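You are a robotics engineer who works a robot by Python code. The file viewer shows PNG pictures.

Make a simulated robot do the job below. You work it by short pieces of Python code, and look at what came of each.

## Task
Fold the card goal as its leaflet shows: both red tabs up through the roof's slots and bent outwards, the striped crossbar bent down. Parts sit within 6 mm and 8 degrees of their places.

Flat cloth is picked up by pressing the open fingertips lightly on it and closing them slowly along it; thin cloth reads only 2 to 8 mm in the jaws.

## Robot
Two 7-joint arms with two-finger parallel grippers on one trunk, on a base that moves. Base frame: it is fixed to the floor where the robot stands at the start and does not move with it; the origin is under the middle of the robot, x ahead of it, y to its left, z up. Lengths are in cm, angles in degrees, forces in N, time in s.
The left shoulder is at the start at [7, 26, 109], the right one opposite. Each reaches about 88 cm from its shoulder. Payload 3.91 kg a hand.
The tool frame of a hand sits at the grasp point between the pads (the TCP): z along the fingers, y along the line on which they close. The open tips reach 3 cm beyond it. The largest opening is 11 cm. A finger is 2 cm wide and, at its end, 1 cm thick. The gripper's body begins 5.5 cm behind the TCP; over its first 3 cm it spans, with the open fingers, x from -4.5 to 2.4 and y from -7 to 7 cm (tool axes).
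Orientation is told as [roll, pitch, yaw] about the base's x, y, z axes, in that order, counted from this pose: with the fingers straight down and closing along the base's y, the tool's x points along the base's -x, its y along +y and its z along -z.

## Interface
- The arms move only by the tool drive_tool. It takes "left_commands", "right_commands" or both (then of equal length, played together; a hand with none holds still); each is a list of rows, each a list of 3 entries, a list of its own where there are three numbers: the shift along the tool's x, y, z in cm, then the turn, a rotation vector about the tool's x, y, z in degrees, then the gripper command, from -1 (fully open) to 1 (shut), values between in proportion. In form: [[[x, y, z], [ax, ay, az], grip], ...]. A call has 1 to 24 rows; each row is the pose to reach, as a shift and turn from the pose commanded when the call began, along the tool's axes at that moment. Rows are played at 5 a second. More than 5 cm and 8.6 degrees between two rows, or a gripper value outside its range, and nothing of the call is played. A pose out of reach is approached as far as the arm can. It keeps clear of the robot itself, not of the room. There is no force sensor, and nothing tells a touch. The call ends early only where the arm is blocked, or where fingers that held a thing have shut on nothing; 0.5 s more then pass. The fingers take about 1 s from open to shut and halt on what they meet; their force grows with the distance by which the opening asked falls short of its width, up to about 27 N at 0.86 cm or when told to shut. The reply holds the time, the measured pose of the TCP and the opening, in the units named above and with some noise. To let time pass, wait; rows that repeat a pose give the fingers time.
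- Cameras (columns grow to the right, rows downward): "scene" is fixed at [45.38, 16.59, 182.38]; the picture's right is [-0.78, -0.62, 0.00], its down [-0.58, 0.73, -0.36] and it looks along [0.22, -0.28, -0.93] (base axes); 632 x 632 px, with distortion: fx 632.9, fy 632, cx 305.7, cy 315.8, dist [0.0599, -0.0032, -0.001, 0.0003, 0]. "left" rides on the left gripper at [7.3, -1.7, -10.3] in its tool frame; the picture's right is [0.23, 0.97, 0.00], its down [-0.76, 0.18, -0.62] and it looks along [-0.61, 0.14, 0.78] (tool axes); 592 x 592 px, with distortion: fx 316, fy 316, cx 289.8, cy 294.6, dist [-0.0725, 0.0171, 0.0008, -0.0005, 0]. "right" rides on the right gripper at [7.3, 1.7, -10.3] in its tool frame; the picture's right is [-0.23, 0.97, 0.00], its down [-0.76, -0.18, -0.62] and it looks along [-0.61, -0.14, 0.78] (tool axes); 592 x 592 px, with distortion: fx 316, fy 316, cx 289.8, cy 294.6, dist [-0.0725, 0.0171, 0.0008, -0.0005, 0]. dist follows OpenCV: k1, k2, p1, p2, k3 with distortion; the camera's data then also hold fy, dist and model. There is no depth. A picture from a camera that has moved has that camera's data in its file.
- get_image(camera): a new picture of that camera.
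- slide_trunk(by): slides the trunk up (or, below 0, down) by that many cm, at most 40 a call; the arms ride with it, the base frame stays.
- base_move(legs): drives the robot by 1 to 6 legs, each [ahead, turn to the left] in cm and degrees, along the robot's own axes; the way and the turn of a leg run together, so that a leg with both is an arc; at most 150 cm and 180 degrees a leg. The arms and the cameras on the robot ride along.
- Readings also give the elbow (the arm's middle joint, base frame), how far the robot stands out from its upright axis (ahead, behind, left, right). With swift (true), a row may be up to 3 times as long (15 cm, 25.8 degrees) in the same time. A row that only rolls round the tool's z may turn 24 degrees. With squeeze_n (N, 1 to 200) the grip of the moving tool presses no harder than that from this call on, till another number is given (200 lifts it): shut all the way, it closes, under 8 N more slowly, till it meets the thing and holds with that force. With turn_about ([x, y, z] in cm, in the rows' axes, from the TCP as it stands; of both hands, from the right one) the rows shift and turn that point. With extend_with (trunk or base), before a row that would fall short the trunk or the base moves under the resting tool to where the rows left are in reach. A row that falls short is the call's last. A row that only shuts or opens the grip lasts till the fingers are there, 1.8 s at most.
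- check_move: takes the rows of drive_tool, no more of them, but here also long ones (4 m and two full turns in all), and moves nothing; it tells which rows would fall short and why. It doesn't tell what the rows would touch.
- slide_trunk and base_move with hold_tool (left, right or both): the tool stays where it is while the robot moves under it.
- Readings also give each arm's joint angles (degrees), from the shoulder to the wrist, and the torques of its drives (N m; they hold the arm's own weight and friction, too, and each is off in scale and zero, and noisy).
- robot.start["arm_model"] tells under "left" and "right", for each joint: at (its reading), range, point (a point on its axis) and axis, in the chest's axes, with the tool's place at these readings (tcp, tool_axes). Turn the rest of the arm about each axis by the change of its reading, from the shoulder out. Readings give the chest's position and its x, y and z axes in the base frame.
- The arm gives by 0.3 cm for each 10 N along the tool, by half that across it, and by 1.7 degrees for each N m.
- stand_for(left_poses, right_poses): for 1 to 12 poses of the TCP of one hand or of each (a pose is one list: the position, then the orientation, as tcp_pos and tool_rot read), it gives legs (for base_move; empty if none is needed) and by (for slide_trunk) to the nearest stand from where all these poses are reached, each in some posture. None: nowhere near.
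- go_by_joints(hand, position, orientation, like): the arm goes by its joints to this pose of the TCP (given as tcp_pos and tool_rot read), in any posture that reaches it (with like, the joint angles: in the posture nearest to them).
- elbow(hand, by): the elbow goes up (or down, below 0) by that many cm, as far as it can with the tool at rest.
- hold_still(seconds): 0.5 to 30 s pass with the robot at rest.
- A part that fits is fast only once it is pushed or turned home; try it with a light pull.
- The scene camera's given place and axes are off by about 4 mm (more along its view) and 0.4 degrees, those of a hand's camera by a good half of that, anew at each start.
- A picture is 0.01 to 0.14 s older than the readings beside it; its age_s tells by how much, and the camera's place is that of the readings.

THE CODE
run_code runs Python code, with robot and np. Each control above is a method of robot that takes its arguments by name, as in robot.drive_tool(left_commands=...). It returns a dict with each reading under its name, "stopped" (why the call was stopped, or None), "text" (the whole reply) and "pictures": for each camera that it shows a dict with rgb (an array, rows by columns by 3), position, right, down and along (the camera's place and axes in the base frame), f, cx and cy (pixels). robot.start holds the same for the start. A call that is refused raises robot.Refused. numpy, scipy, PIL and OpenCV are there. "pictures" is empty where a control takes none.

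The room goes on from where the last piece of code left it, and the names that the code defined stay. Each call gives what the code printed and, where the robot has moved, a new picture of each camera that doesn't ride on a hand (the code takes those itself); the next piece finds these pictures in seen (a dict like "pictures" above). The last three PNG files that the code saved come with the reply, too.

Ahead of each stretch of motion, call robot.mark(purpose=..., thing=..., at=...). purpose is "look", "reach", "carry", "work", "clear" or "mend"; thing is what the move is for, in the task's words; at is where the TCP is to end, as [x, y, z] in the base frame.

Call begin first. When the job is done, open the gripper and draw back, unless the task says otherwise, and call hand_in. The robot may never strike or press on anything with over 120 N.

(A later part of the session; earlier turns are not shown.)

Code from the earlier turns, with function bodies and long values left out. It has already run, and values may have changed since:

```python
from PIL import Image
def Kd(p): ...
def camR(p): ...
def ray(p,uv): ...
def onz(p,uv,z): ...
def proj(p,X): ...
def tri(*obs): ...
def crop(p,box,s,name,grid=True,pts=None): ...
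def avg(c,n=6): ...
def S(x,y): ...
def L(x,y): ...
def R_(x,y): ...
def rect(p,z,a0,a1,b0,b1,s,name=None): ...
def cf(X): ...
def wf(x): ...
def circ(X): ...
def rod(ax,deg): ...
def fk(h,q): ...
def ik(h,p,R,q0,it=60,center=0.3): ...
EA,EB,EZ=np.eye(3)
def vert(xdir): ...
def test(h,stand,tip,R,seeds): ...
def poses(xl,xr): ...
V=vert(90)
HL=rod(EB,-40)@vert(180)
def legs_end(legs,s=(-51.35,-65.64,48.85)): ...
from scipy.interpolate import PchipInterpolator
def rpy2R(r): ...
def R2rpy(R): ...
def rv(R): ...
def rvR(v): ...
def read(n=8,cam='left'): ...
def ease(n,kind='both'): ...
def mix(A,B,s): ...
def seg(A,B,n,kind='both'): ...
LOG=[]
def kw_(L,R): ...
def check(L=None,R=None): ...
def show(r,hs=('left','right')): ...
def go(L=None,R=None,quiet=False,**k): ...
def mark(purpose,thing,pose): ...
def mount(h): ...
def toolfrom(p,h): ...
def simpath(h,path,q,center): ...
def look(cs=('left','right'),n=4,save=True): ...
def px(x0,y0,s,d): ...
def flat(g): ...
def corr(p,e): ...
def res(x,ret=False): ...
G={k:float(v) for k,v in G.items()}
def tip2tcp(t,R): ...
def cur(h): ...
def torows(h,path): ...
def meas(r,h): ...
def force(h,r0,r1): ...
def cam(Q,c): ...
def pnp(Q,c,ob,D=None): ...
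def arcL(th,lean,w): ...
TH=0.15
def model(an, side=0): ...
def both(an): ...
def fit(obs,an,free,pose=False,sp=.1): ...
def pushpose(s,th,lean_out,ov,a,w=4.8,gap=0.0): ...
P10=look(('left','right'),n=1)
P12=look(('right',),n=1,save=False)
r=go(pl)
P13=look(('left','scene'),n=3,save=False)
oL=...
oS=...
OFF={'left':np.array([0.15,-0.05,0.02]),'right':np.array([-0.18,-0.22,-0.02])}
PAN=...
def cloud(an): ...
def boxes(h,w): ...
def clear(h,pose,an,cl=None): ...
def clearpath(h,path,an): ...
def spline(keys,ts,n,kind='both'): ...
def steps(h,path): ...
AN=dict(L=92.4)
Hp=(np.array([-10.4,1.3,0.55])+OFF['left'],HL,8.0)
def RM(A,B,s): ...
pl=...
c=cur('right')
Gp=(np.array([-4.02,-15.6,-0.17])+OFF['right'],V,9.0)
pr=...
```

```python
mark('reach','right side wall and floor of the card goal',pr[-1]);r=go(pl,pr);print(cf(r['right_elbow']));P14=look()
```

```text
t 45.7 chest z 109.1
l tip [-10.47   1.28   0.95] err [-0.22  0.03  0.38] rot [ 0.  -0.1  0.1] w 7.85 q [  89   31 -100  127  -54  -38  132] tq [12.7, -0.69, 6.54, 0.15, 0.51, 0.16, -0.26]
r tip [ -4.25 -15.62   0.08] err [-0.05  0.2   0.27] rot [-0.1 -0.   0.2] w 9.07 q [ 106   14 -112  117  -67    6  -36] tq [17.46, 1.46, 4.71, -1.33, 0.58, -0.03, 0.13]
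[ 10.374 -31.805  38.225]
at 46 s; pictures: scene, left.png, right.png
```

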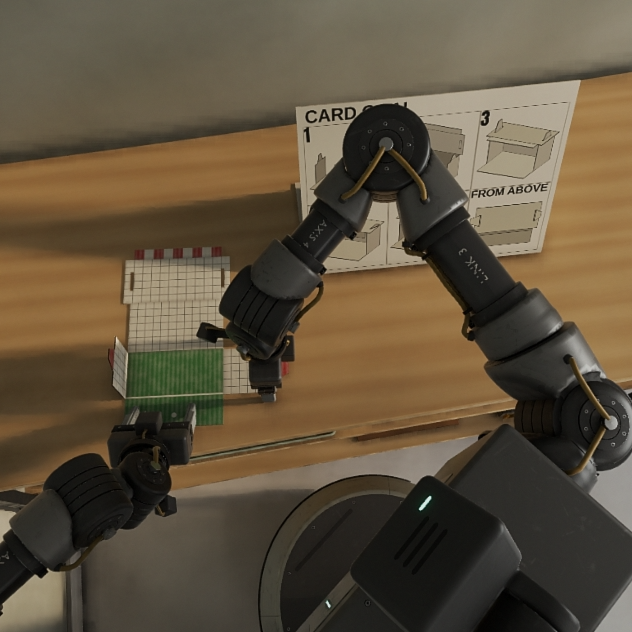

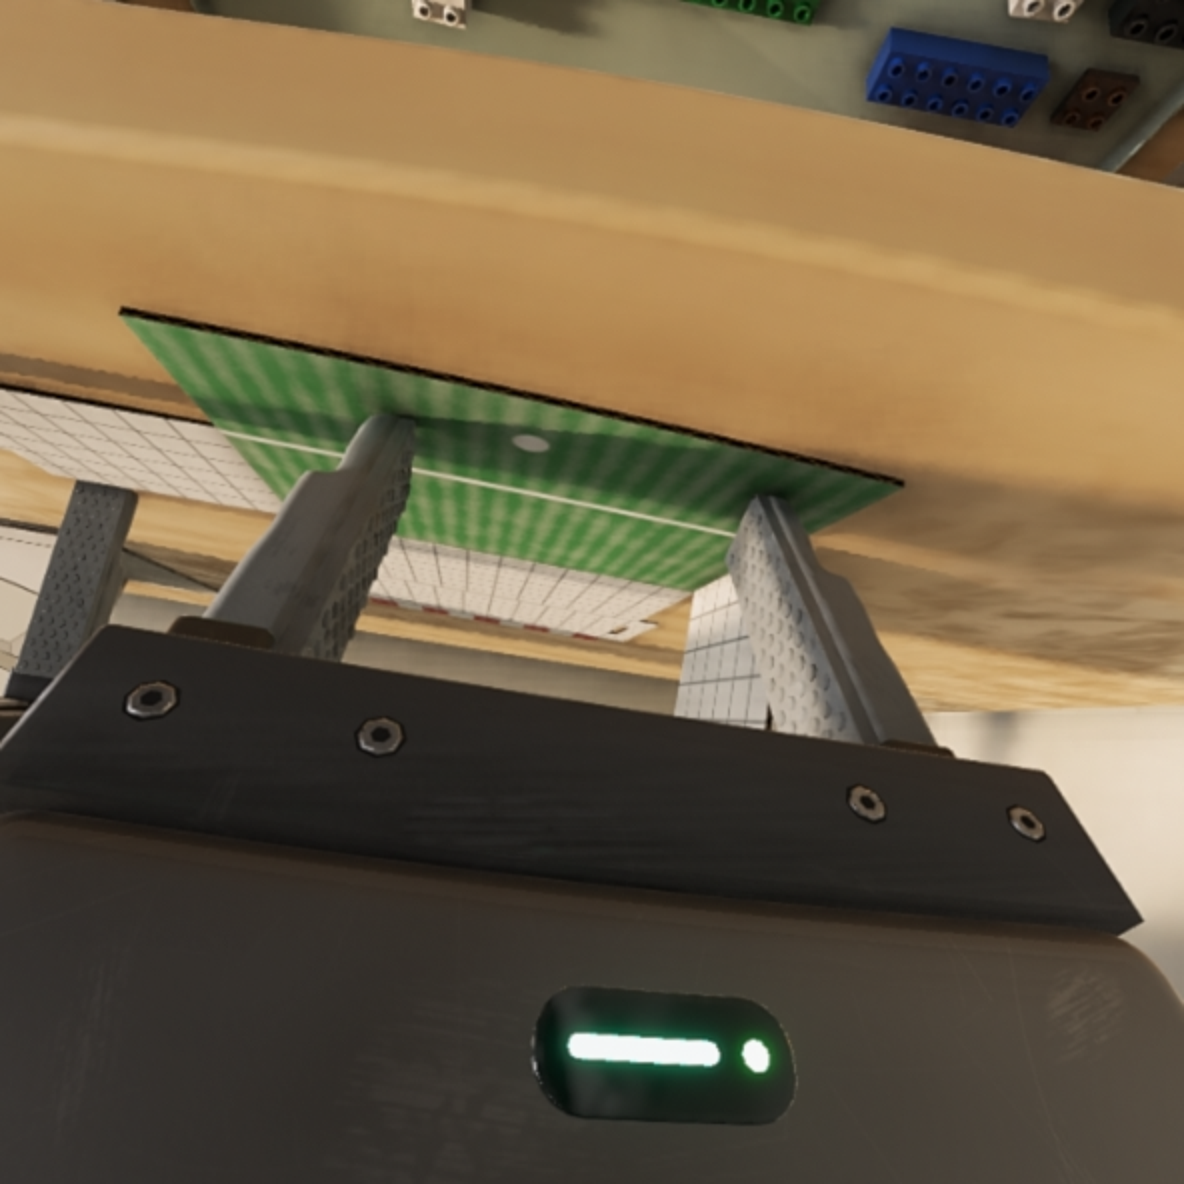

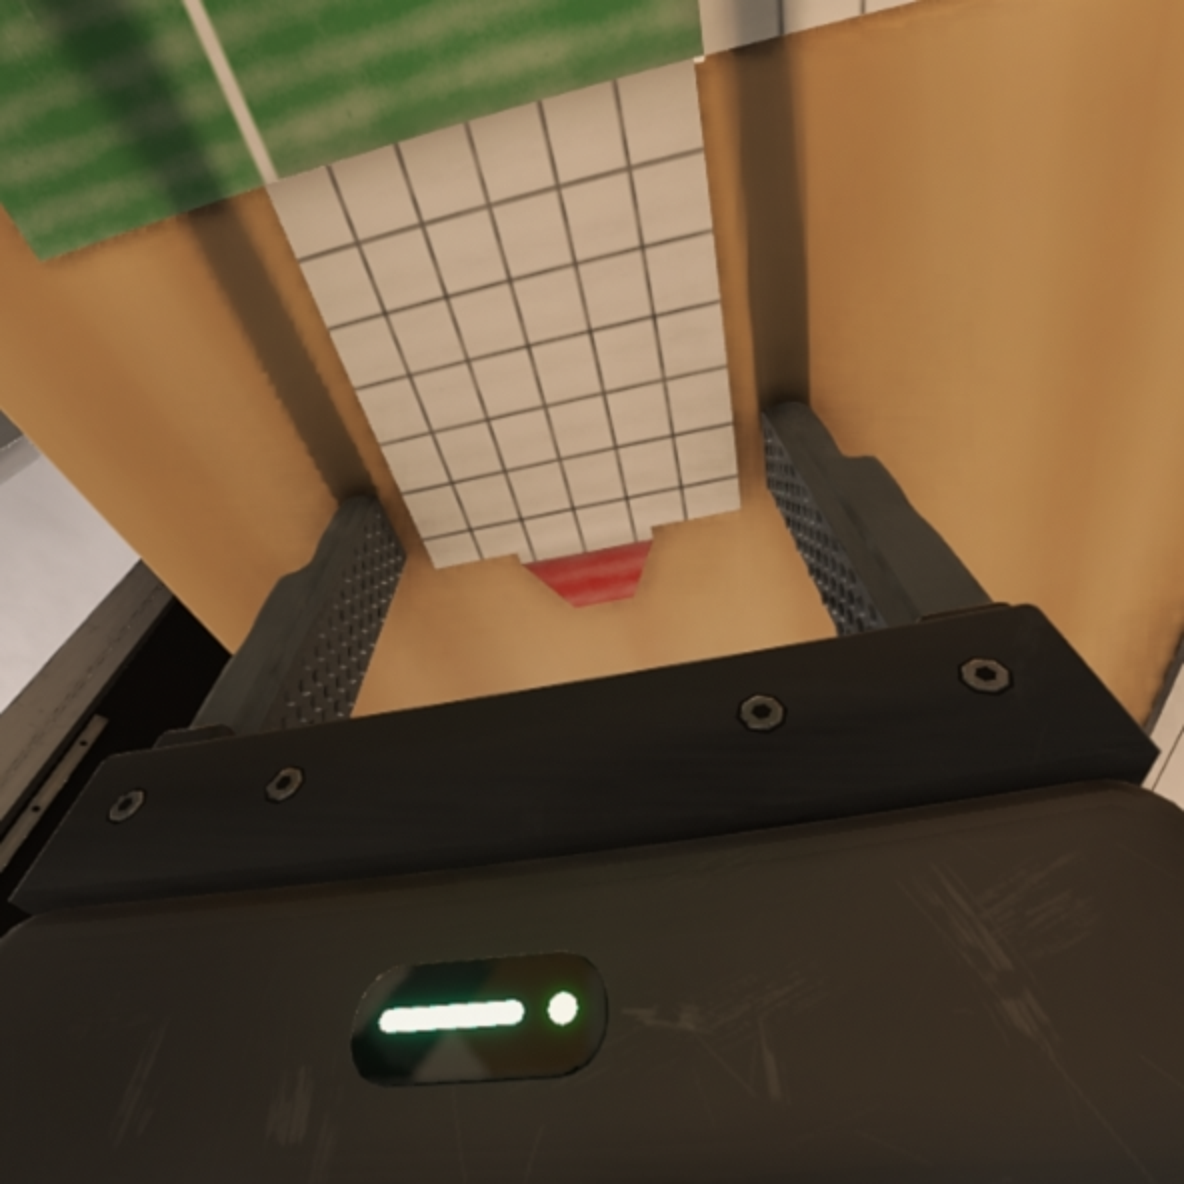

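```python
print(pnp(P14,'right',px(0,0,2,dict(FR=(42,261),lineR=(264,184),BR=(704,55),RWf=(435,569),RWb=(741,508),RTf=(521,565),RTb=(652,540),RTtf=(574,607),RTtb=(634,596)))),cur('right')[0])
c=cur('right');t0=np.array([c[0][0],c[0][1],0.03]);HRp=np.array([0,-7.96+OFF['right'][1],0.0])
def arcR(th,lean,w): return (HRp+rod(EA,-th)@(t0-HRp),rod(EA,-lean)@V,w)
pr=[arcR(t,t if t<24 else 24+(t-24)*10/22,7.2) for t in 46*ease(11)]
txt=robot.check_move(**kw_(None,pr)[0])['text'];print(txt);clearpath('right',pr[-1:],dict(L=92.4,R=-90))
print(simpath('right',pr,r['right_joint angles'],.3)[-1][0].round())
if txt.startswith('every'):
    pc=[(c[0]+[0,0,.04],V,w) for w in (8.5,8.0,7.6,7.2,7.2)]
    mark('reach','right side wall',pc[-1]);r=go(None,pc,squeeze_n=10)
    if 7.6<r['right_width']<7.9:
        mark('work','right side wall',pr[-1]);r=go(None,pr)
P15=look(('right','scene'),n=2);crop(P15['scene'],(60,300,240,440),6,'b.png')
```

```text
(array([ -4.006, -15.305,   0.006]), np.float64(3.7)) [ -4.2  -15.82  -0.19]
every row is in reach
right [(3.09, 'tL', 'cam')]
[ 117.  -18. -138.   81.  -71.   58.  -60.]
t 47.8 chest z 109.09
l tip [-10.46   1.28   0.96] err [-0.21  0.03  0.39] rot [-0.1 -0.2 -0.1] w 7.84 q [  89   31 -100  127  -54  -38  132] tq [13.03, -0.46, 6.66, -0.07, 0.51, 0.12, -0.3]
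r tip [ -4.15 -15.67   0.05] err [0.05 0.15 0.2 ] rot [0.1 0.1 0.2] w 7.77 q [ 106   14 -112  118  -67    6  -36] tq [18.6, 1.79, 4.32, -1.13, 0.08, -0.08, 0.14]
t 50.4 chest z 109.03
l tip [-10.33   1.31   0.83] err [-0.08  0.06  0.26] rot [-0.1 -0.1  0.4] w 7.84 q [  89   30 -100  128  -54  -38  133] tq [12.2, -0.15, 5.8, 1.21, 0.16, 0.46, -0.34]
r tip [ -4.15 -13.49   5.5 ] err [ 0.05 -0.02 -0.02] rot [ 0.3 -0.1 -0.2] w 7.77 q [ 116  -17 -136   81  -74   56  -60] tq [21.33, 5.5, 2.52, -4.4, -0.51, 0.56, -0.09]
at 50 s; pictures: scene, right.png, scene.png, b.png
```

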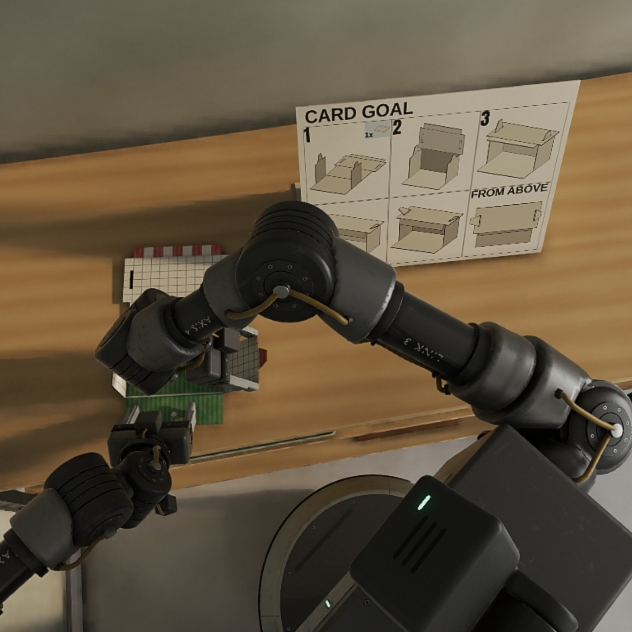

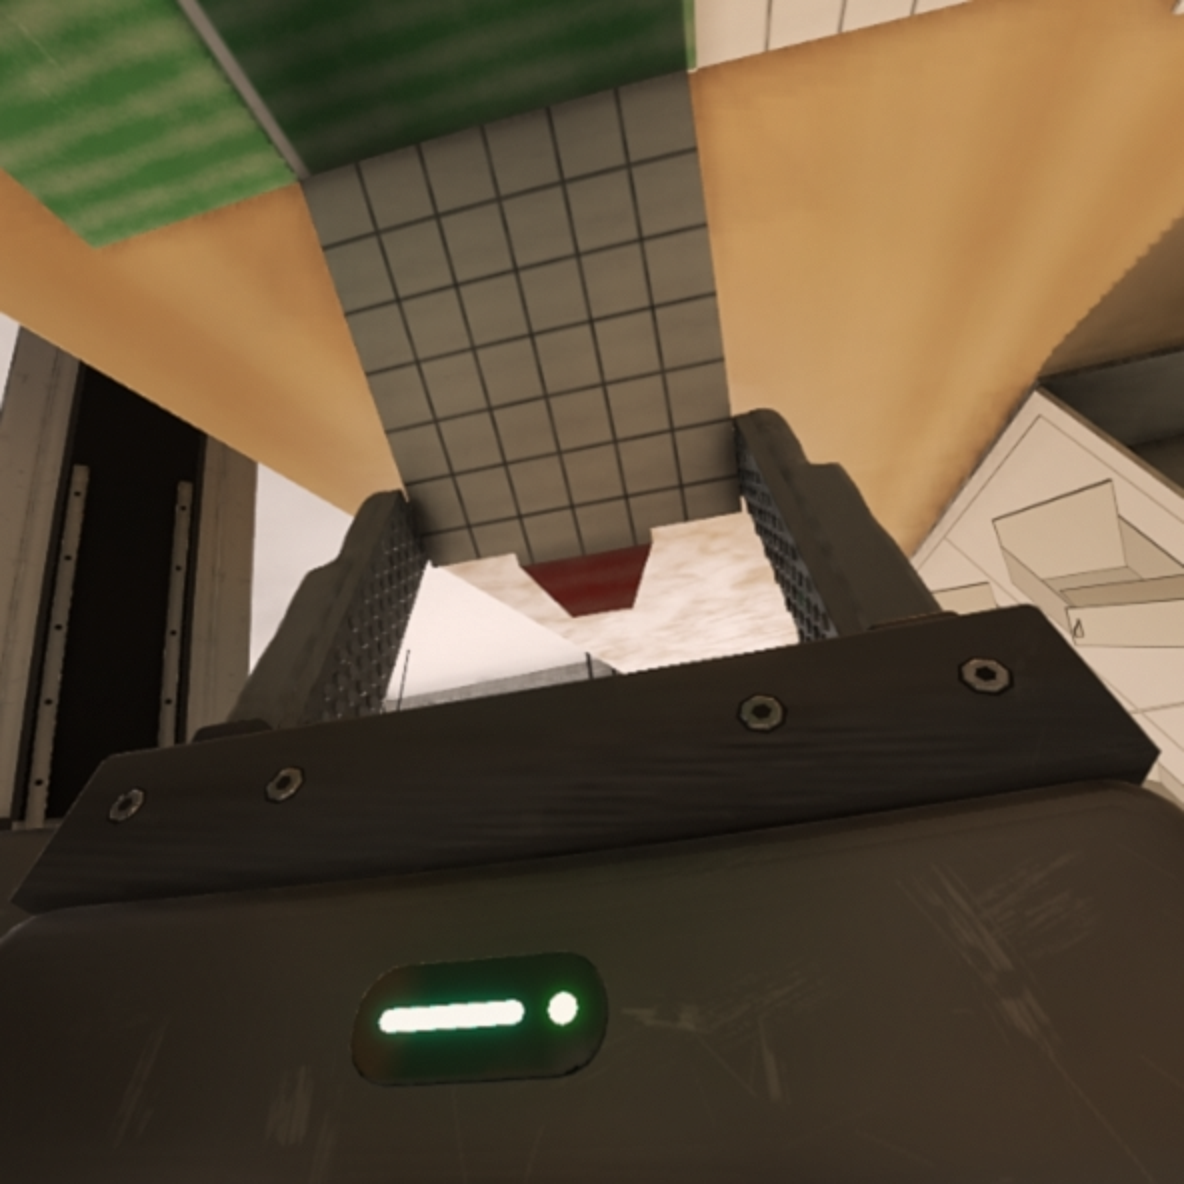

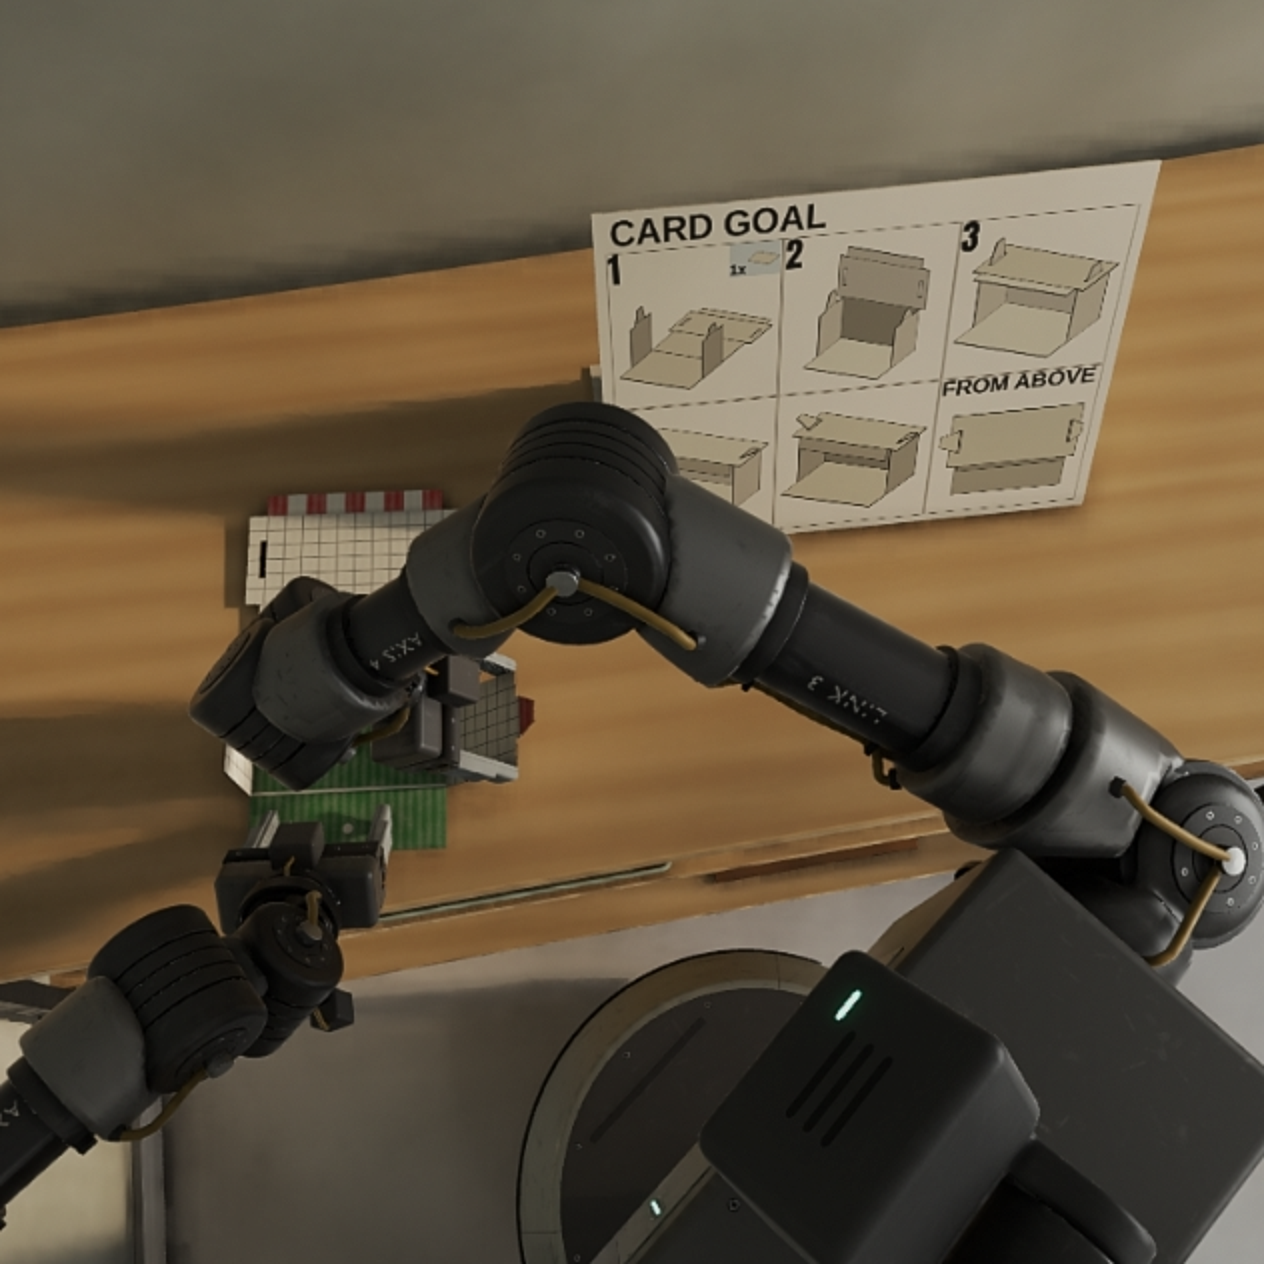

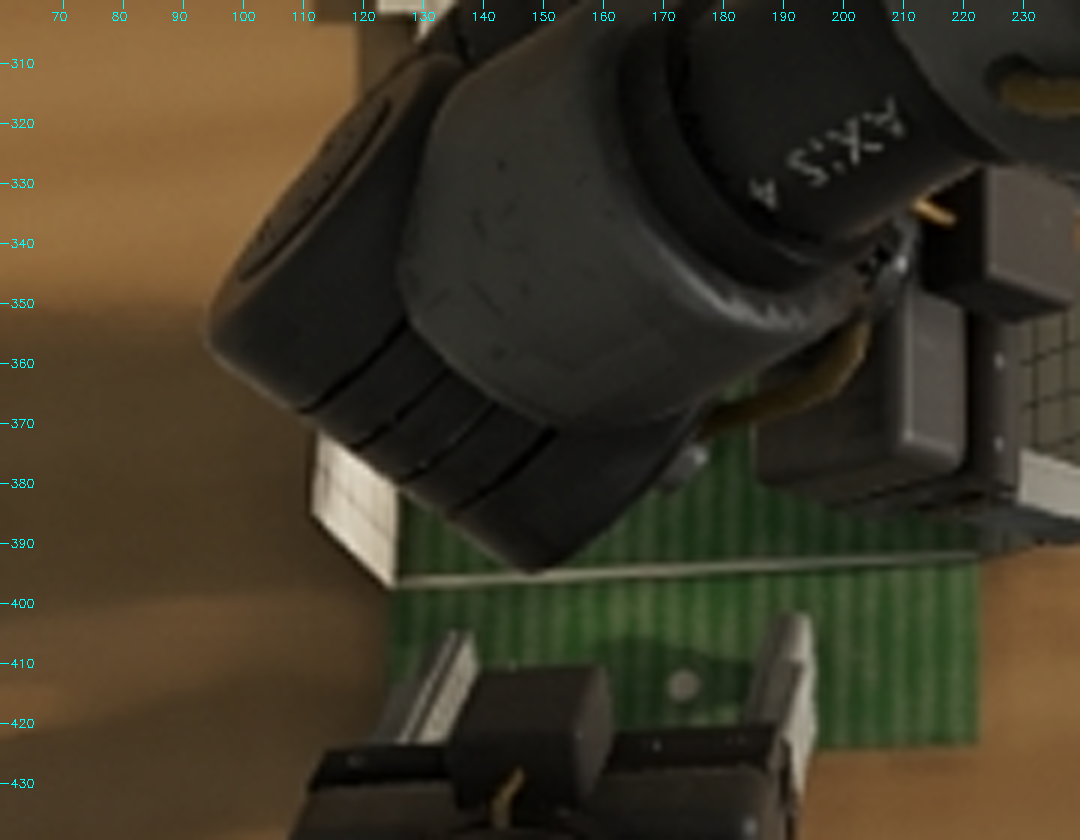

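```python
def pushR(th,ov=1.85,gap=0.0,w=4.8):
    t,R,w=pushpose(-1,th,8,ov,-4.02,w,gap);return (t+[-0.18,-0.2,0],R,w)
c=cur('right');A=(c[0],c[1],9.0);Bp=pushR(15,1.7,gap=0.5,w=9.0);print(Bp[0])
pr=[A,A]+seg(A,Bp,8)
print(steps('right',pr))
mark('reach','right side wall',pr[-1]);r=go(None,pr);P16=look(('right','scene'),n=2);crop(P16['scene'],(60,300,240,440),6,'b.png')
```

```text
[ -4.2   -18.057   0.451]
(np.float64(6.5), np.float64(1.3))
t 53.1 chest z 109.04
l tip [-10.34   1.31   0.81] err [-0.09  0.06  0.24] rot [ 0.  -0.2  0.1] w 7.84 q [  89   30 -100  127  -54  -38  133] tq [11.37, -0.93, 5.68, -0.09, 0.24, 0.38, -0.17]
r tip [ -4.36 -17.97   0.6 ] err [-0.16  0.09  0.15] rot [-0.1 -0.   0.2] w 9.04 q [ 113   18 -120  129  -55   -4  -31] tq [19.64, 2.44, 5.34, -0.92, 0.29, -0.1, 0.09]
at 53 s; pictures: scene, right.png, scene.png, b.png
```

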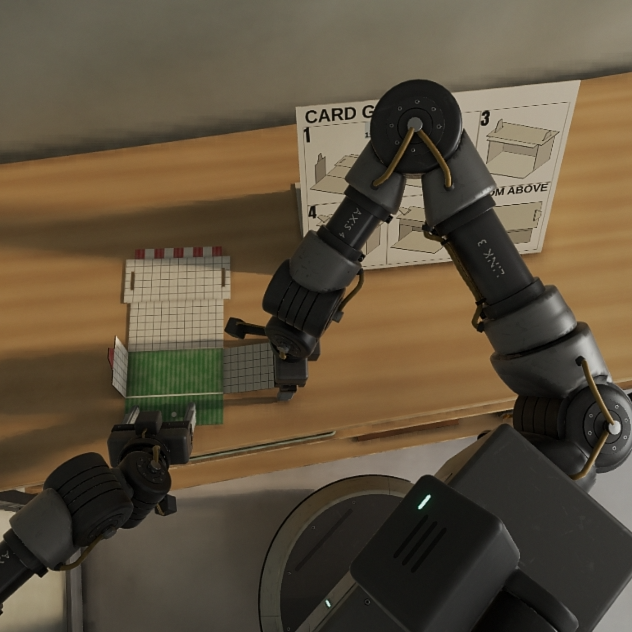

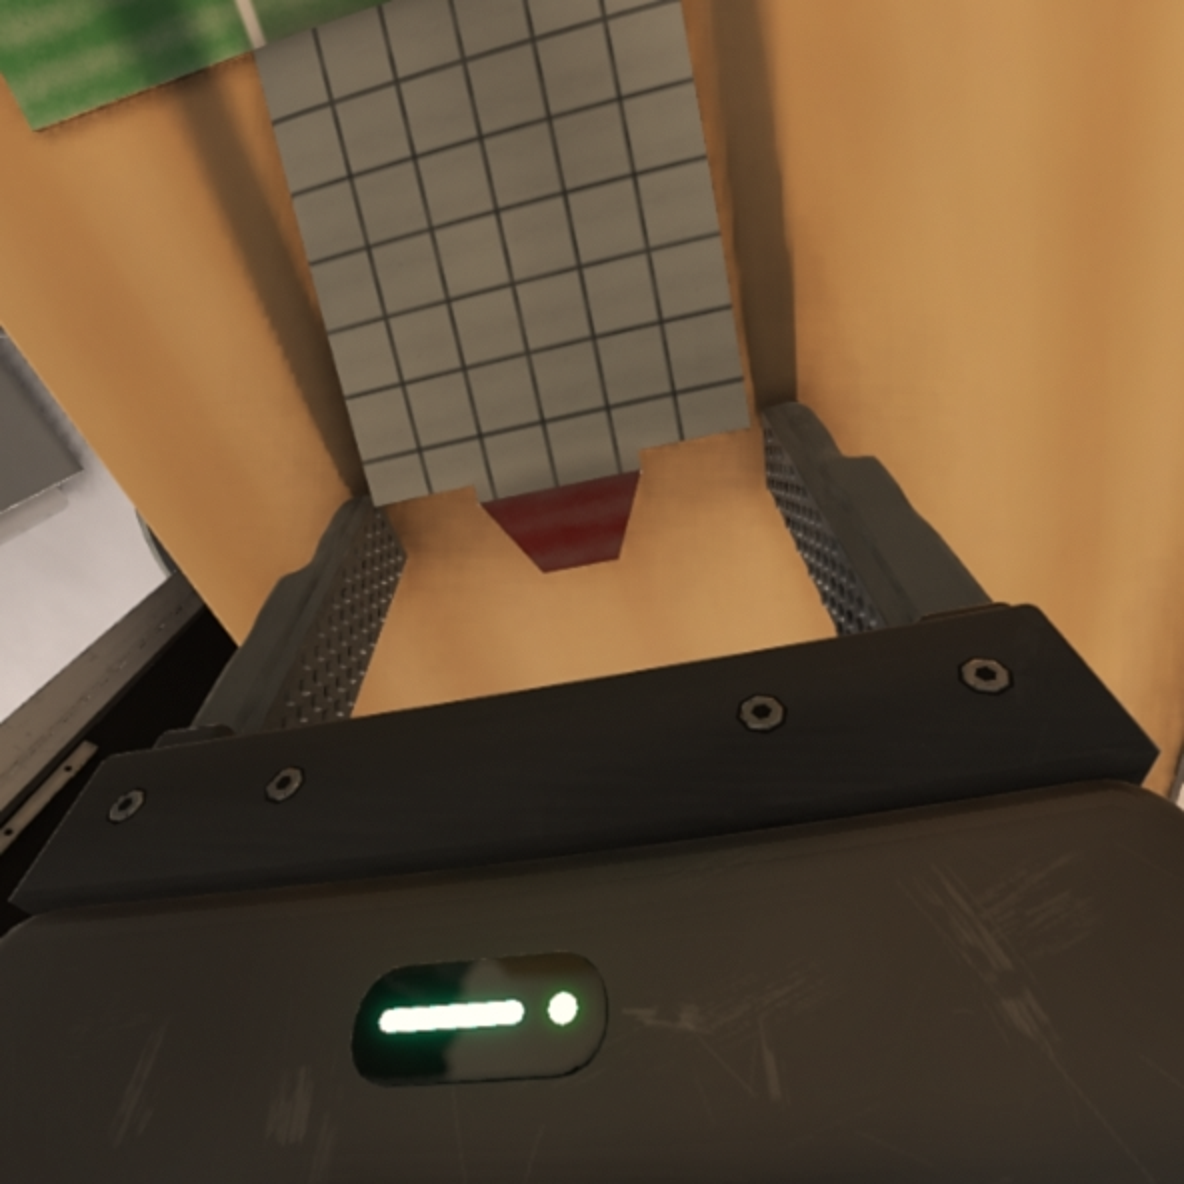

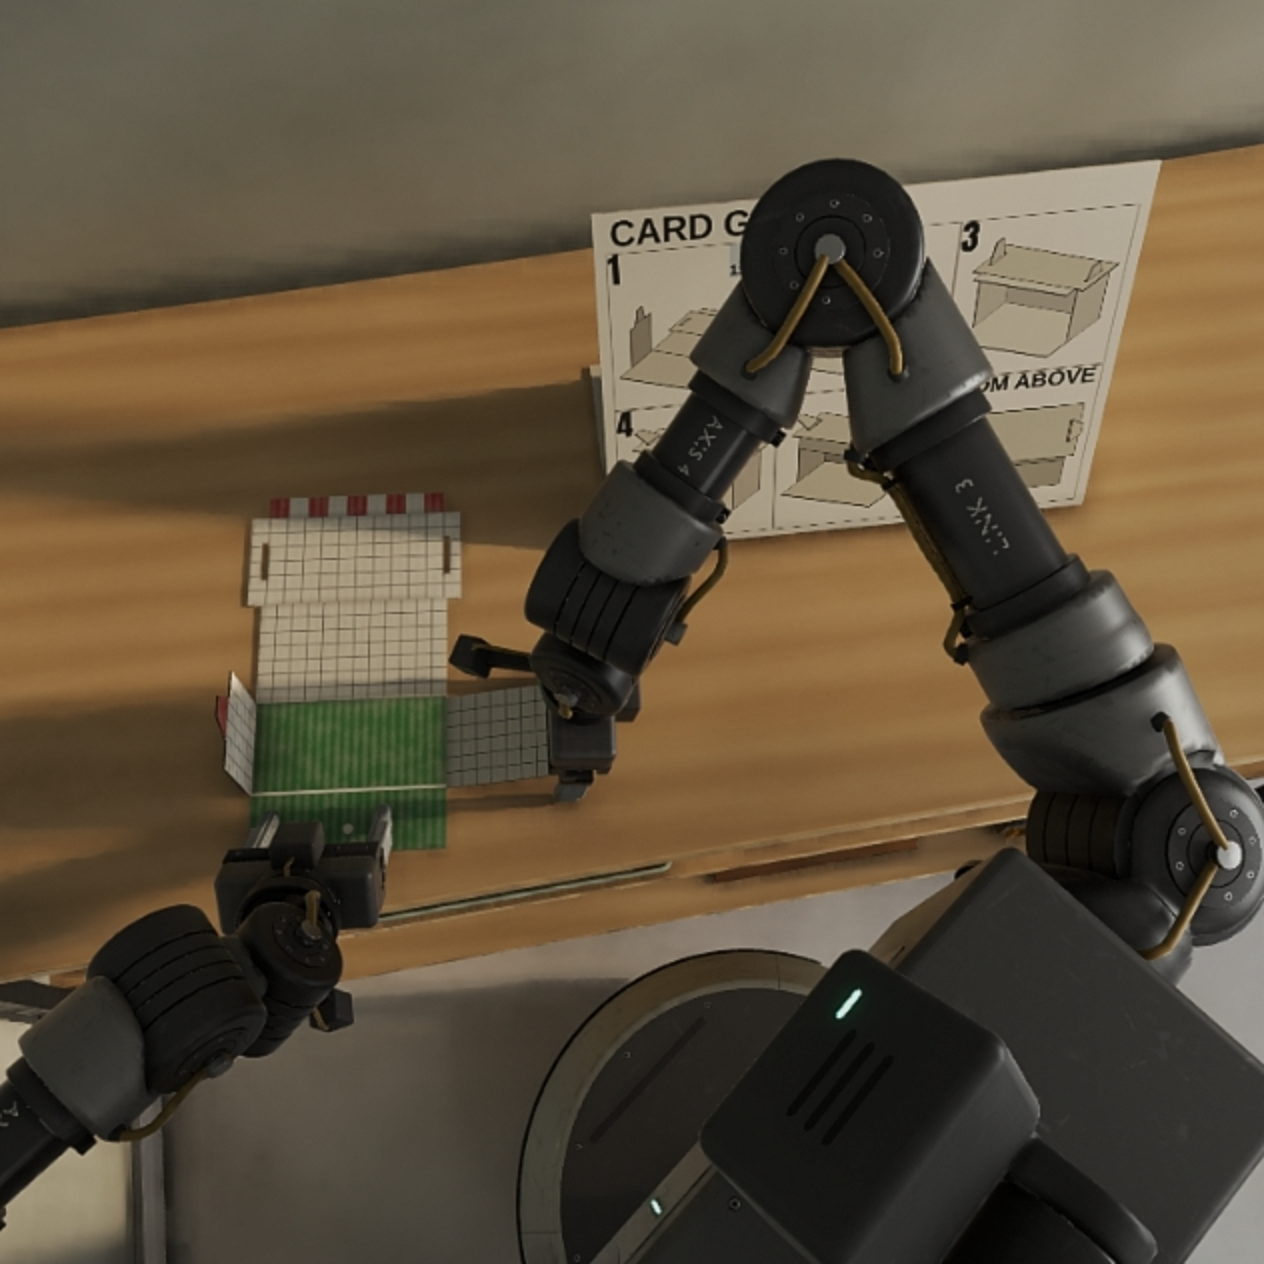

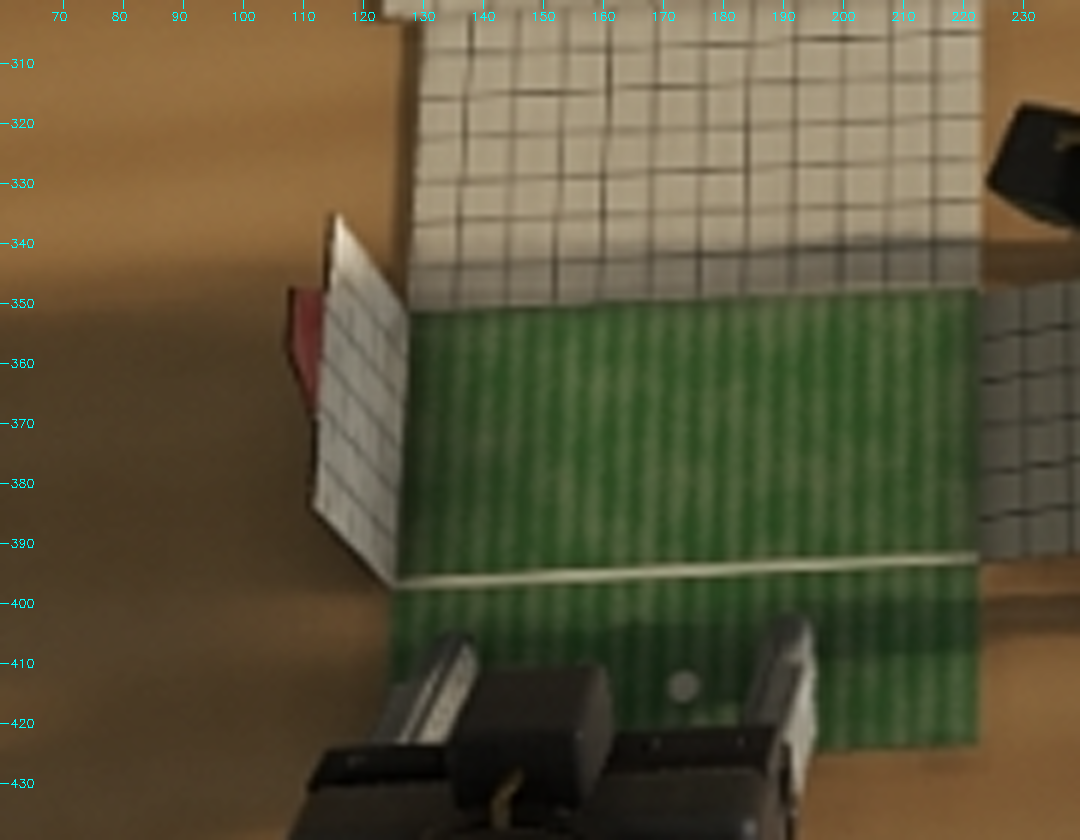

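```python
oS=(P16,'scene',px(60,300,6,dict(LWf=(314,507),LWb=(336,213),LTf=(317,420),LTb=(324,292),lineL=(392,589),BL=(409,312),BR=(977,289),FR=(978,745),dot=(684,686))))
fit([oS],dict(L=88),['L'],pose=True)
f=fit([(P16,'right',px(0,0,2,dict(FR=(34,131),lineR=(253,50),RWf=(374,506),RWb=(751,427),RTf=(480,503),RTb=(641,470),RTtf=(544,573),RTtb=(619,558))))],dict(R=15),['R'],pose=True)
th0=f.x[0]
if 13<th0<25:
    pr=[pushR(15,1.7,gap=0.5,w=w) for w in (7.4,5.8,4.8)]+[pushR(th0,1.7,gap=.1)]
    pr+=[pushR(t,min(1.85,1.7+(t-th0)/200)) for t in th0+(171.3-th0)*ease(20)]
    print(steps('right',pr));clearpath('right',pr[-4:],dict(L=92,R=-90))
    txt=robot.check_move(**kw_(None,pr)[0])['text'];print(txt)
    if txt.startswith('every'):
        mark('work','right side wall',pr[-1]);r=go(None,pr);P17=look(('left',),n=1,save=False)
        pr=[pushR(t) for t in 171.3+(78-171.3)*ease(10)]
        mark('work','right side wall',pr[-1]);r=go(None,pr);P18=look(('right','scene'),n=3,save=False)
        crop(P18['right'],(0,0,592,400),2.5,'a.png');crop(P18['scene'],(90,300,270,440),6,'b.png');crop(P17['left'],(0,100,592,400),2.5,'c.png')
```

```text
{'L': (92.1, 0.3)} pose [-0.01 -0.11 -0.24] rms 0.43 cam shift [array([ 0., -0.,  0.])]
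{'R': (16.4, 0.3)} pose [-0.23 -0.37 -0.19] rms 1.32 cam shift [array([0.  , 0.  , 0.14])]
(np.float64(0.0), np.float64(1.4))
right [(2.84, 'B', 'tip+'), (2.14, 'B', 'tip+'), (1.54, 'B', 'tip+'), (1.08, 'B', 'tip+')]
every row is in reach
t 61.1 chest z 108.98
l tip [-10.34   1.31   0.81] err [-0.09  0.06  0.24] rot [ 0.  -0.2  0.1] w 7.84 q [  89   31 -100  127  -54  -38  133] tq [11.38, -0.54, 6.11, 0.51, 0.48, 0.37, -0.31]
r tip [-4.3  -2.03  1.21] err [-0.1   0.28  0.1 ] rot [ 0.1 -0.1  0. ] w 4.81 q [ 110    1 -119   95  -55   11  -42] tq [22.17, 3.72, 6.24, -3.07, 0.5, -0.14, 0.18]
t 63.6 chest z 108.94
l tip [-10.34   1.31   0.81] err [-0.09  0.06  0.24] rot [ 0.  -0.2  0.1] w 7.84 q [  89   31 -100  127  -54  -38  133] tq [11.33, -0.6, 5.08, 1.09, 0.38, 0.26, -0.24]
r tip [ -4.3  -10.74   6.82] err [-0.1   0.14  0.02] rot [ 0.1 -0.1  0. ] w 4.82 q [ 118   12 -115  116  -57   10  -34] tq [20.41, 3.11, 6.01, -3.17, 0.34, -0.03, 0.1]
at 64 s; pictures: scene, a.png, b.png, c.png
```

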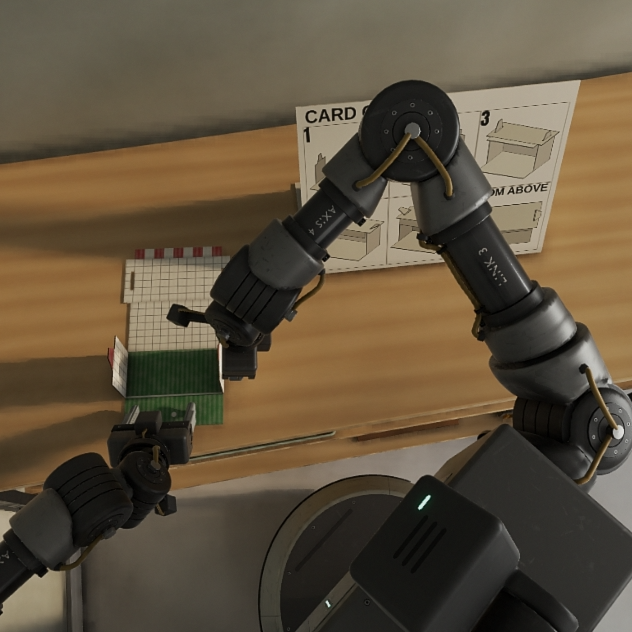

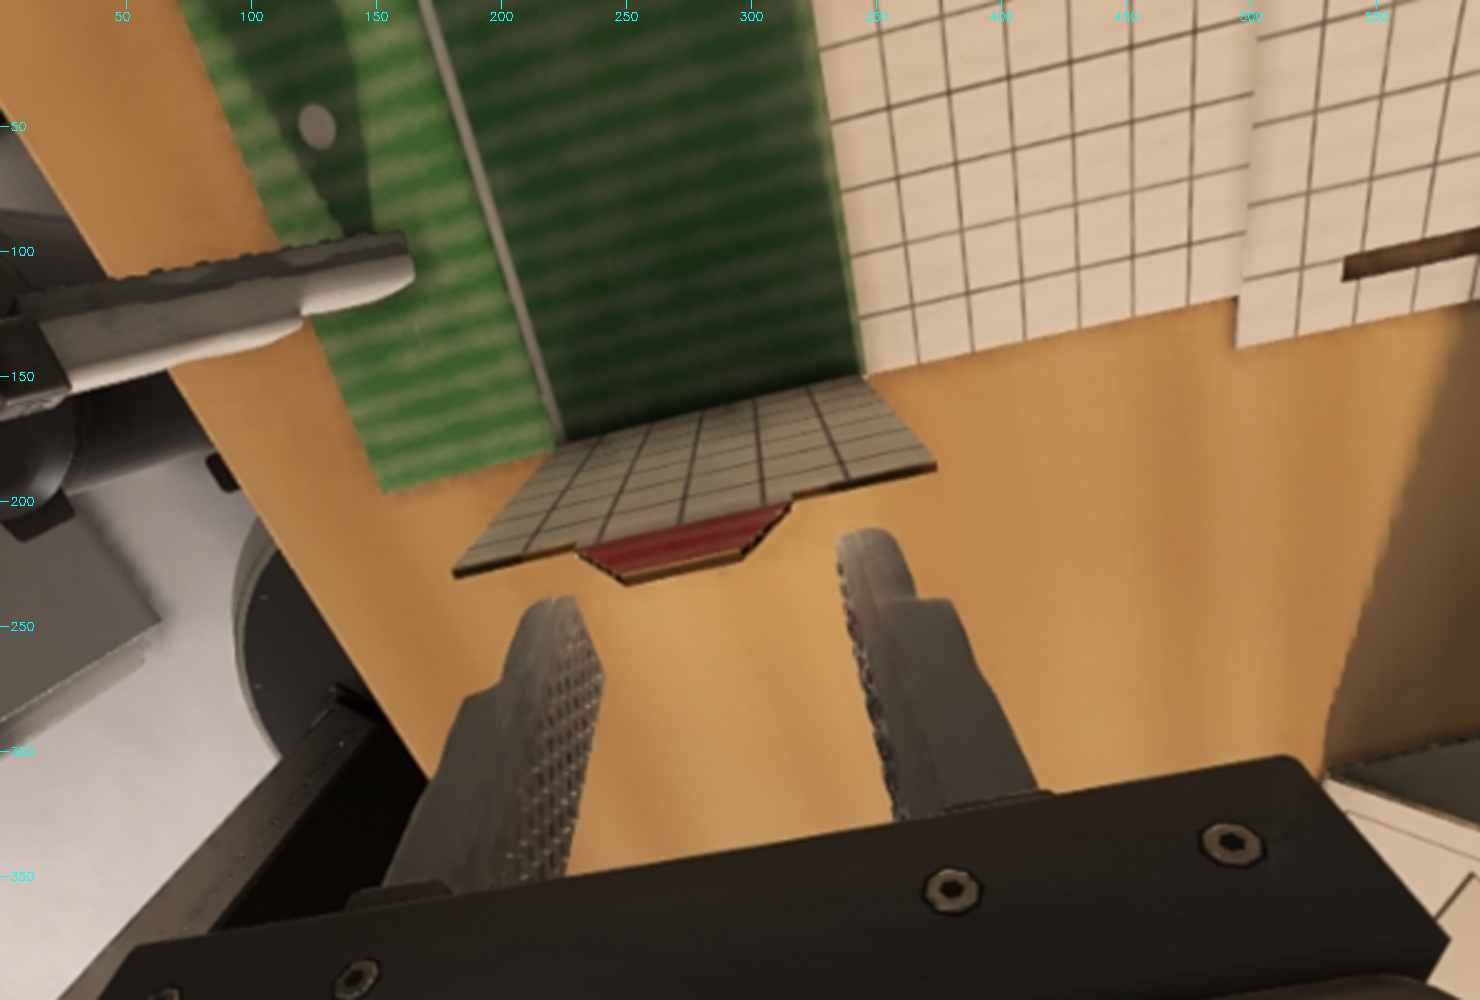

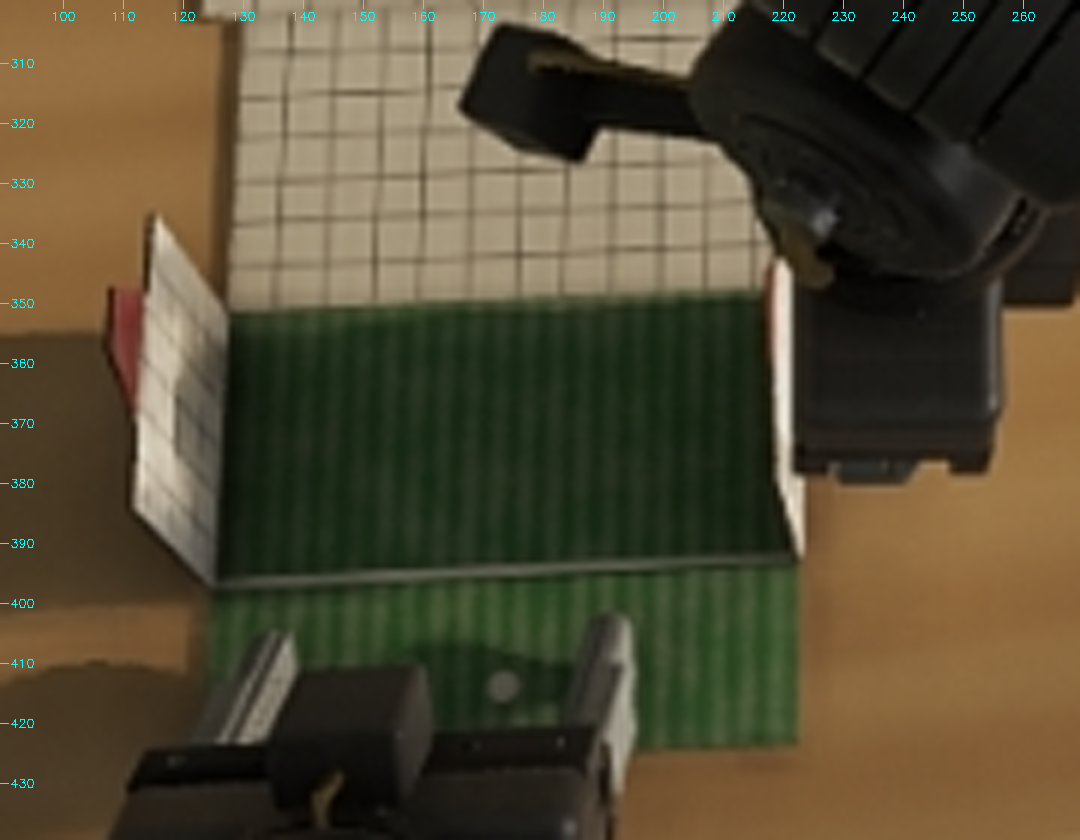

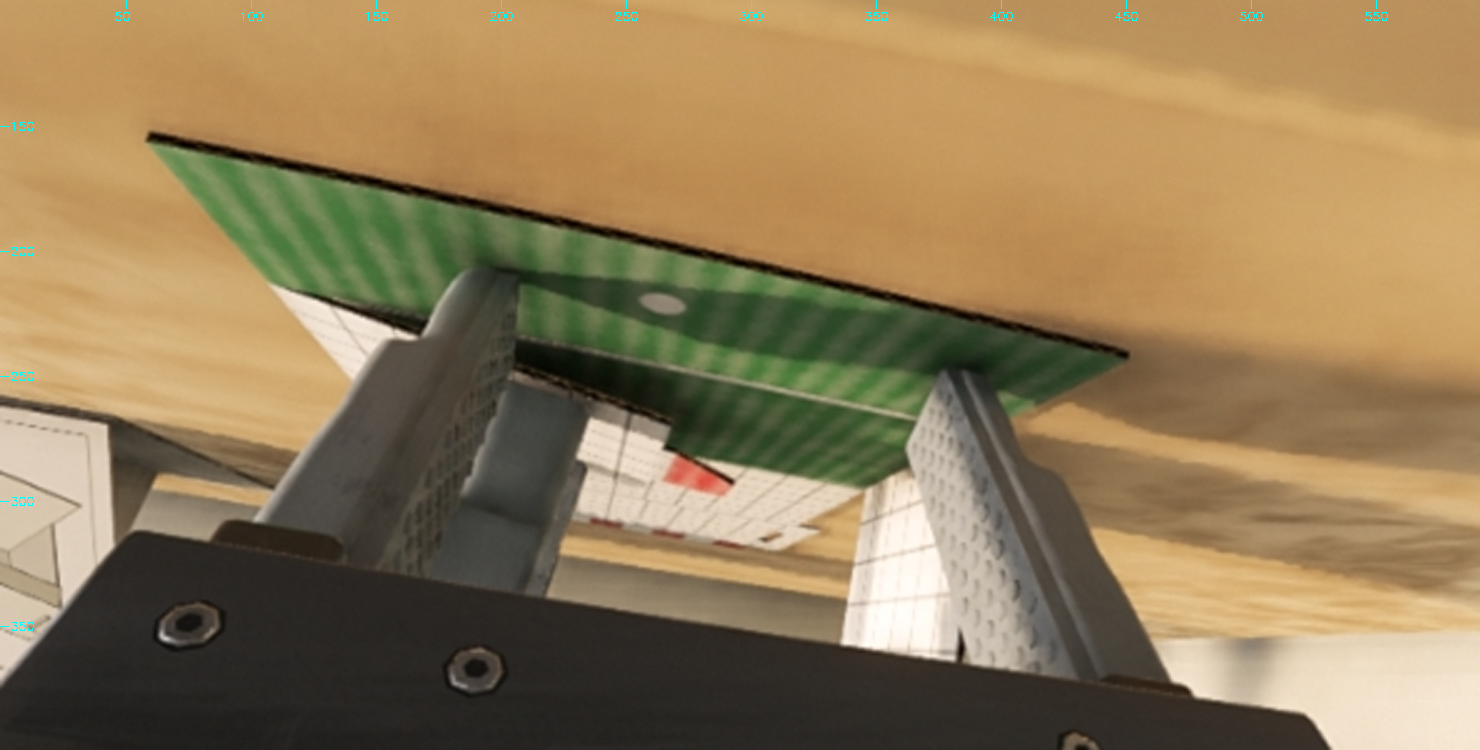

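```python
oR=(P18,'right',px(0,0,2.5,{'dot':(317,127),'FR':(383,494),'BR':(866,374),'backR':(1238,296),'roofRn':(1236,349),'RWf':(452,570),'RWb':(936,461),"RWf'":(454,579),"RWb'":(937,470),'RTtf':(624,575),'RTtb':(741,550),"RTtf'":(626,586),"RTtb'":(743,561),'sR1':(1344,257),'sR2':(1341,282)}))
fit([oR],dict(R=88),['R'],pose=True)
oS=(P18,'scene',px(90,300,6,dict(LWf=(134,507),LWb=(156,213),LTf=(137,420),LTb=(144,292),lineL=(212,589),BL=(229,312),FR=(798,745),dot=(504,686),RWf=(777,478))))
fit([oS],dict(L=88,R=88),['L','R'],pose=True)
fit([(P17,'left',px(0,100,2.5,{'FR':(147,140),'FL':(1129,357),'dot':(662,304),'BL':(864,488),"RWf'":(671,425),"RTtf'":(733,484),"RTtb'":(725,495)}))],dict(R=170),['R'],pose=True)
```

```text
{'R': (87.3, 0.1)} pose [-0.11 -0.2  -0.23] rms 1.45 cam shift [array([0.  , 0.  , 0.06])]
{'L': (91.9, 0.4), 'R': (86.6, 0.6)} pose [-0.01 -0.13 -0.25] rms 0.38 cam shift [array([0., 0., 0.])]
{'R': (171.1, 0.1)} pose [ 0.16 -0.11 -0.21] rms 1.06 cam shift [array([ 0.  ,  0.  , -0.12])]
at 64 s; pictures: none, as the robot has not moved
```

```python
OFF['right']=np.array([-0.1,-0.47,-0.03]);AN=dict(L=91.9,R=87.2)
def boxes(h,w):
    s=-1 if h=='left' else 1;y=w/2;Y=max(5.3,y+1.5)
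    return {'tip+':((-1,y,.5),(1,y+1,3)),'tip-':((-1,-y-1,.5),(1,-y,3)),'fin+':((-1.05,y,-5.5),(1.05,y+1.8,.5)),'fin-':((-1.05,-y-1.8,-5.5),(1.05,-y,.5)),'rail':((-2.4,-Y,-7.5),(2.4,Y,-5.5)),'body':((-2.4,-5.4,-13),(2.4,5.4,-5.5)),'side':((-4.5,-1,-9.5),(-2.4,3.5,-5.5)),'cam':((5.8,s*1.9-2,-14),(10.5,s*1.9+2,-9.2)),'stalk':((3,s*1.5-1.5,-17),(9,s*1.5+1.5,-12)),'wrist':((-4.5,-4.5,-23),(4.5,4.5,-13))}
ear=np.array([G['B']+G['rd']/2,-9.25,0.05])
def earpose(tb,tr,piv,w):
    h1=np.array([0,0,-TH/2]);h2=np.array([G['B'],0,-TH/2])
    t=h1+rod(EB,-tb)@(h2+rod(EB,-tr)@(ear-h2)-h1)
    return (t+OFF['right'],rod(EB,-tb-tr)@rod(EA,piv)@V,w)
s_=ease(14);key=PchipInterpolator([0,.15,.5,.75,1],[[0,0,0],[3.5,7,0],[7,28,4],[8,38,14],[8,50,20]])(s_)
lift=[earpose(*k,7.75) for k in key]
for k,p in zip(key,lift): print(k.round(),[c for c in clear('right',p,dict(AN,B=k[0],roof=k[1])) if c[1] in('R','tR','B','L','tL')][:3])
c=cur('right');Hv=(ear+OFF['right']+[0,0,0.7],V,9.6)
pr=spline([c,((2,-11.3,6.6),RM(c,Hv,.3),6.3),((10,-10.3,3.8),RM(c,Hv,.8),9.2),Hv],[0,1,2.2,3.2],13)
clearpath('right',pr,AN);check(None,pr[::3]+[Hv]+lift)
YW=vert(0)
for ln,b in [(0,-4.5),(8,-4.5),(15,-4.5),(15,-3)]:
    sc,q,el=test('right',(-43.5,-37.9,42.2,109),(20.3,b-.47,0.2),rod(EA,ln)@YW,[[106,11,-124,76,-63,22,17]]);print(ln,b,sc,q.round(),el.round())
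print(simpath('right',pr+lift,r['right_joint angles'],.3)[-1])
```

```text
[1. 2. 0.] [(0.23, 'B', 'tip-'), (2.38, 'B', 'fin-'), (7.06, 'R', 'fin-')]
[3. 4. 0.] [(0.23, 'B', 'tip-'), (2.31, 'B', 'fin-'), (6.48, 'R', 'fin-')]
[4. 8. 0.] [(0.23, 'B', 'tip-'), (2.21, 'B', 'fin-'), (5.82, 'R', 'fin-')]
[ 5. 12.  0.] [(0.23, 'B', 'tip-'), (2.07, 'B', 'fin-'), (4.97, 'R', 'body')]
[ 6. 18.  1.] [(0.22, 'B', 'tip-'), (1.89, 'B', 'fin-'), (3.85, 'R', 'body')]
[ 6. 23.  2.] [(0.22, 'B', 'tip-'), (1.71, 'B', 'fin-'), (2.69, 'R', 'body')]
[ 7. 28.  4.] [(0.22, 'B', 'tip-'), (1.54, 'B', 'fin-'), (1.64, 'R', 'body')]
[ 7. 32.  7.] [(0.22, 'B', 'tip-'), (0.82, 'R', 'body'), (1.28, 'R', 'rail')]
[ 8. 35. 11.] [(0.21, 'B', 'tip-'), (0.67, 'R', 'body'), (0.92, 'R', 'rail')]
[ 8. 38. 14.] [(0.21, 'B', 'tip-'), (1.17, 'R', 'body'), (1.18, 'R', 'rail')]
[ 8. 42. 16.] [(0.22, 'B', 'tip-'), (1.19, 'tR', 'wrist'), (1.31, 'B', 'fin-')]
[ 8. 45. 18.] [(0.23, 'B', 'tip-'), (1.26, 'B', 'fin-'), (1.38, 'tR', 'wrist')]
[ 8. 48. 19.] [(0.23, 'B', 'tip-'), (1.21, 'B', 'fin-'), (1.72, 'tR', 'wrist')]
[ 8. 50. 20.] [(0.24, 'B', 'tip-'), (1.19, 'B', 'fin-'), (1.84, 'R', 'body')]
right [(1.23, 'R', 'tip+'), (1.37, 'R', 'tip-'), (1.47, 'R', 'tip-'), (1.53, 'R', 'tip-'), (1.51, 'R', 'tip-'), (1.34, 'R', 'fin-'), (1.97, 'R', 'fin-'), (3.3, 'R', 'fin-'), (3.32, 'roof', 'tip+'), (2.53, 'roof', 'tip+'), (1.78, 'roof', 'tip+'), (1.17, 'B', 'tip-'), (0.67, 'B', 'tip-')]
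every row is in reach
0 -4.5 10.39888413055425 [ 100.   -1. -137.   39.  -65.   42.   -3.] [  5. -25.  33.]
8 -4.5 22.539357828074642 [ 101.   11. -123.   54.  -61.   26.    1.] [ 10. -31.  34.]
15 -4.5 26.905139913235615 [ 100.   18. -116.   64.  -57.   18.    4.] [ 12. -35.  34.]
15 -3 26.825866408676873 [  99.   15. -117.   60.  -57.   20.    3.] [ 11. -33.  34.]
(array([ 112.999,  -14.388, -143.203,  118.694,  -82.647,  -36.409,
         -8.572]), np.float64(1.3411200035432724e-14), array([[-25.481, -46.483,  28.915],
       [-20.603, -51.834,  28.915],
       [-15.017, -42.929,  33.212],
       [ -2.819, -20.455,  40.768],
       [-12.658, -15.103,  20.209],
       [ -6.73 , -17.245,  15.695],
       [ -2.348, -15.361,  12.957]]))
at 64 s; pictures: scene
```

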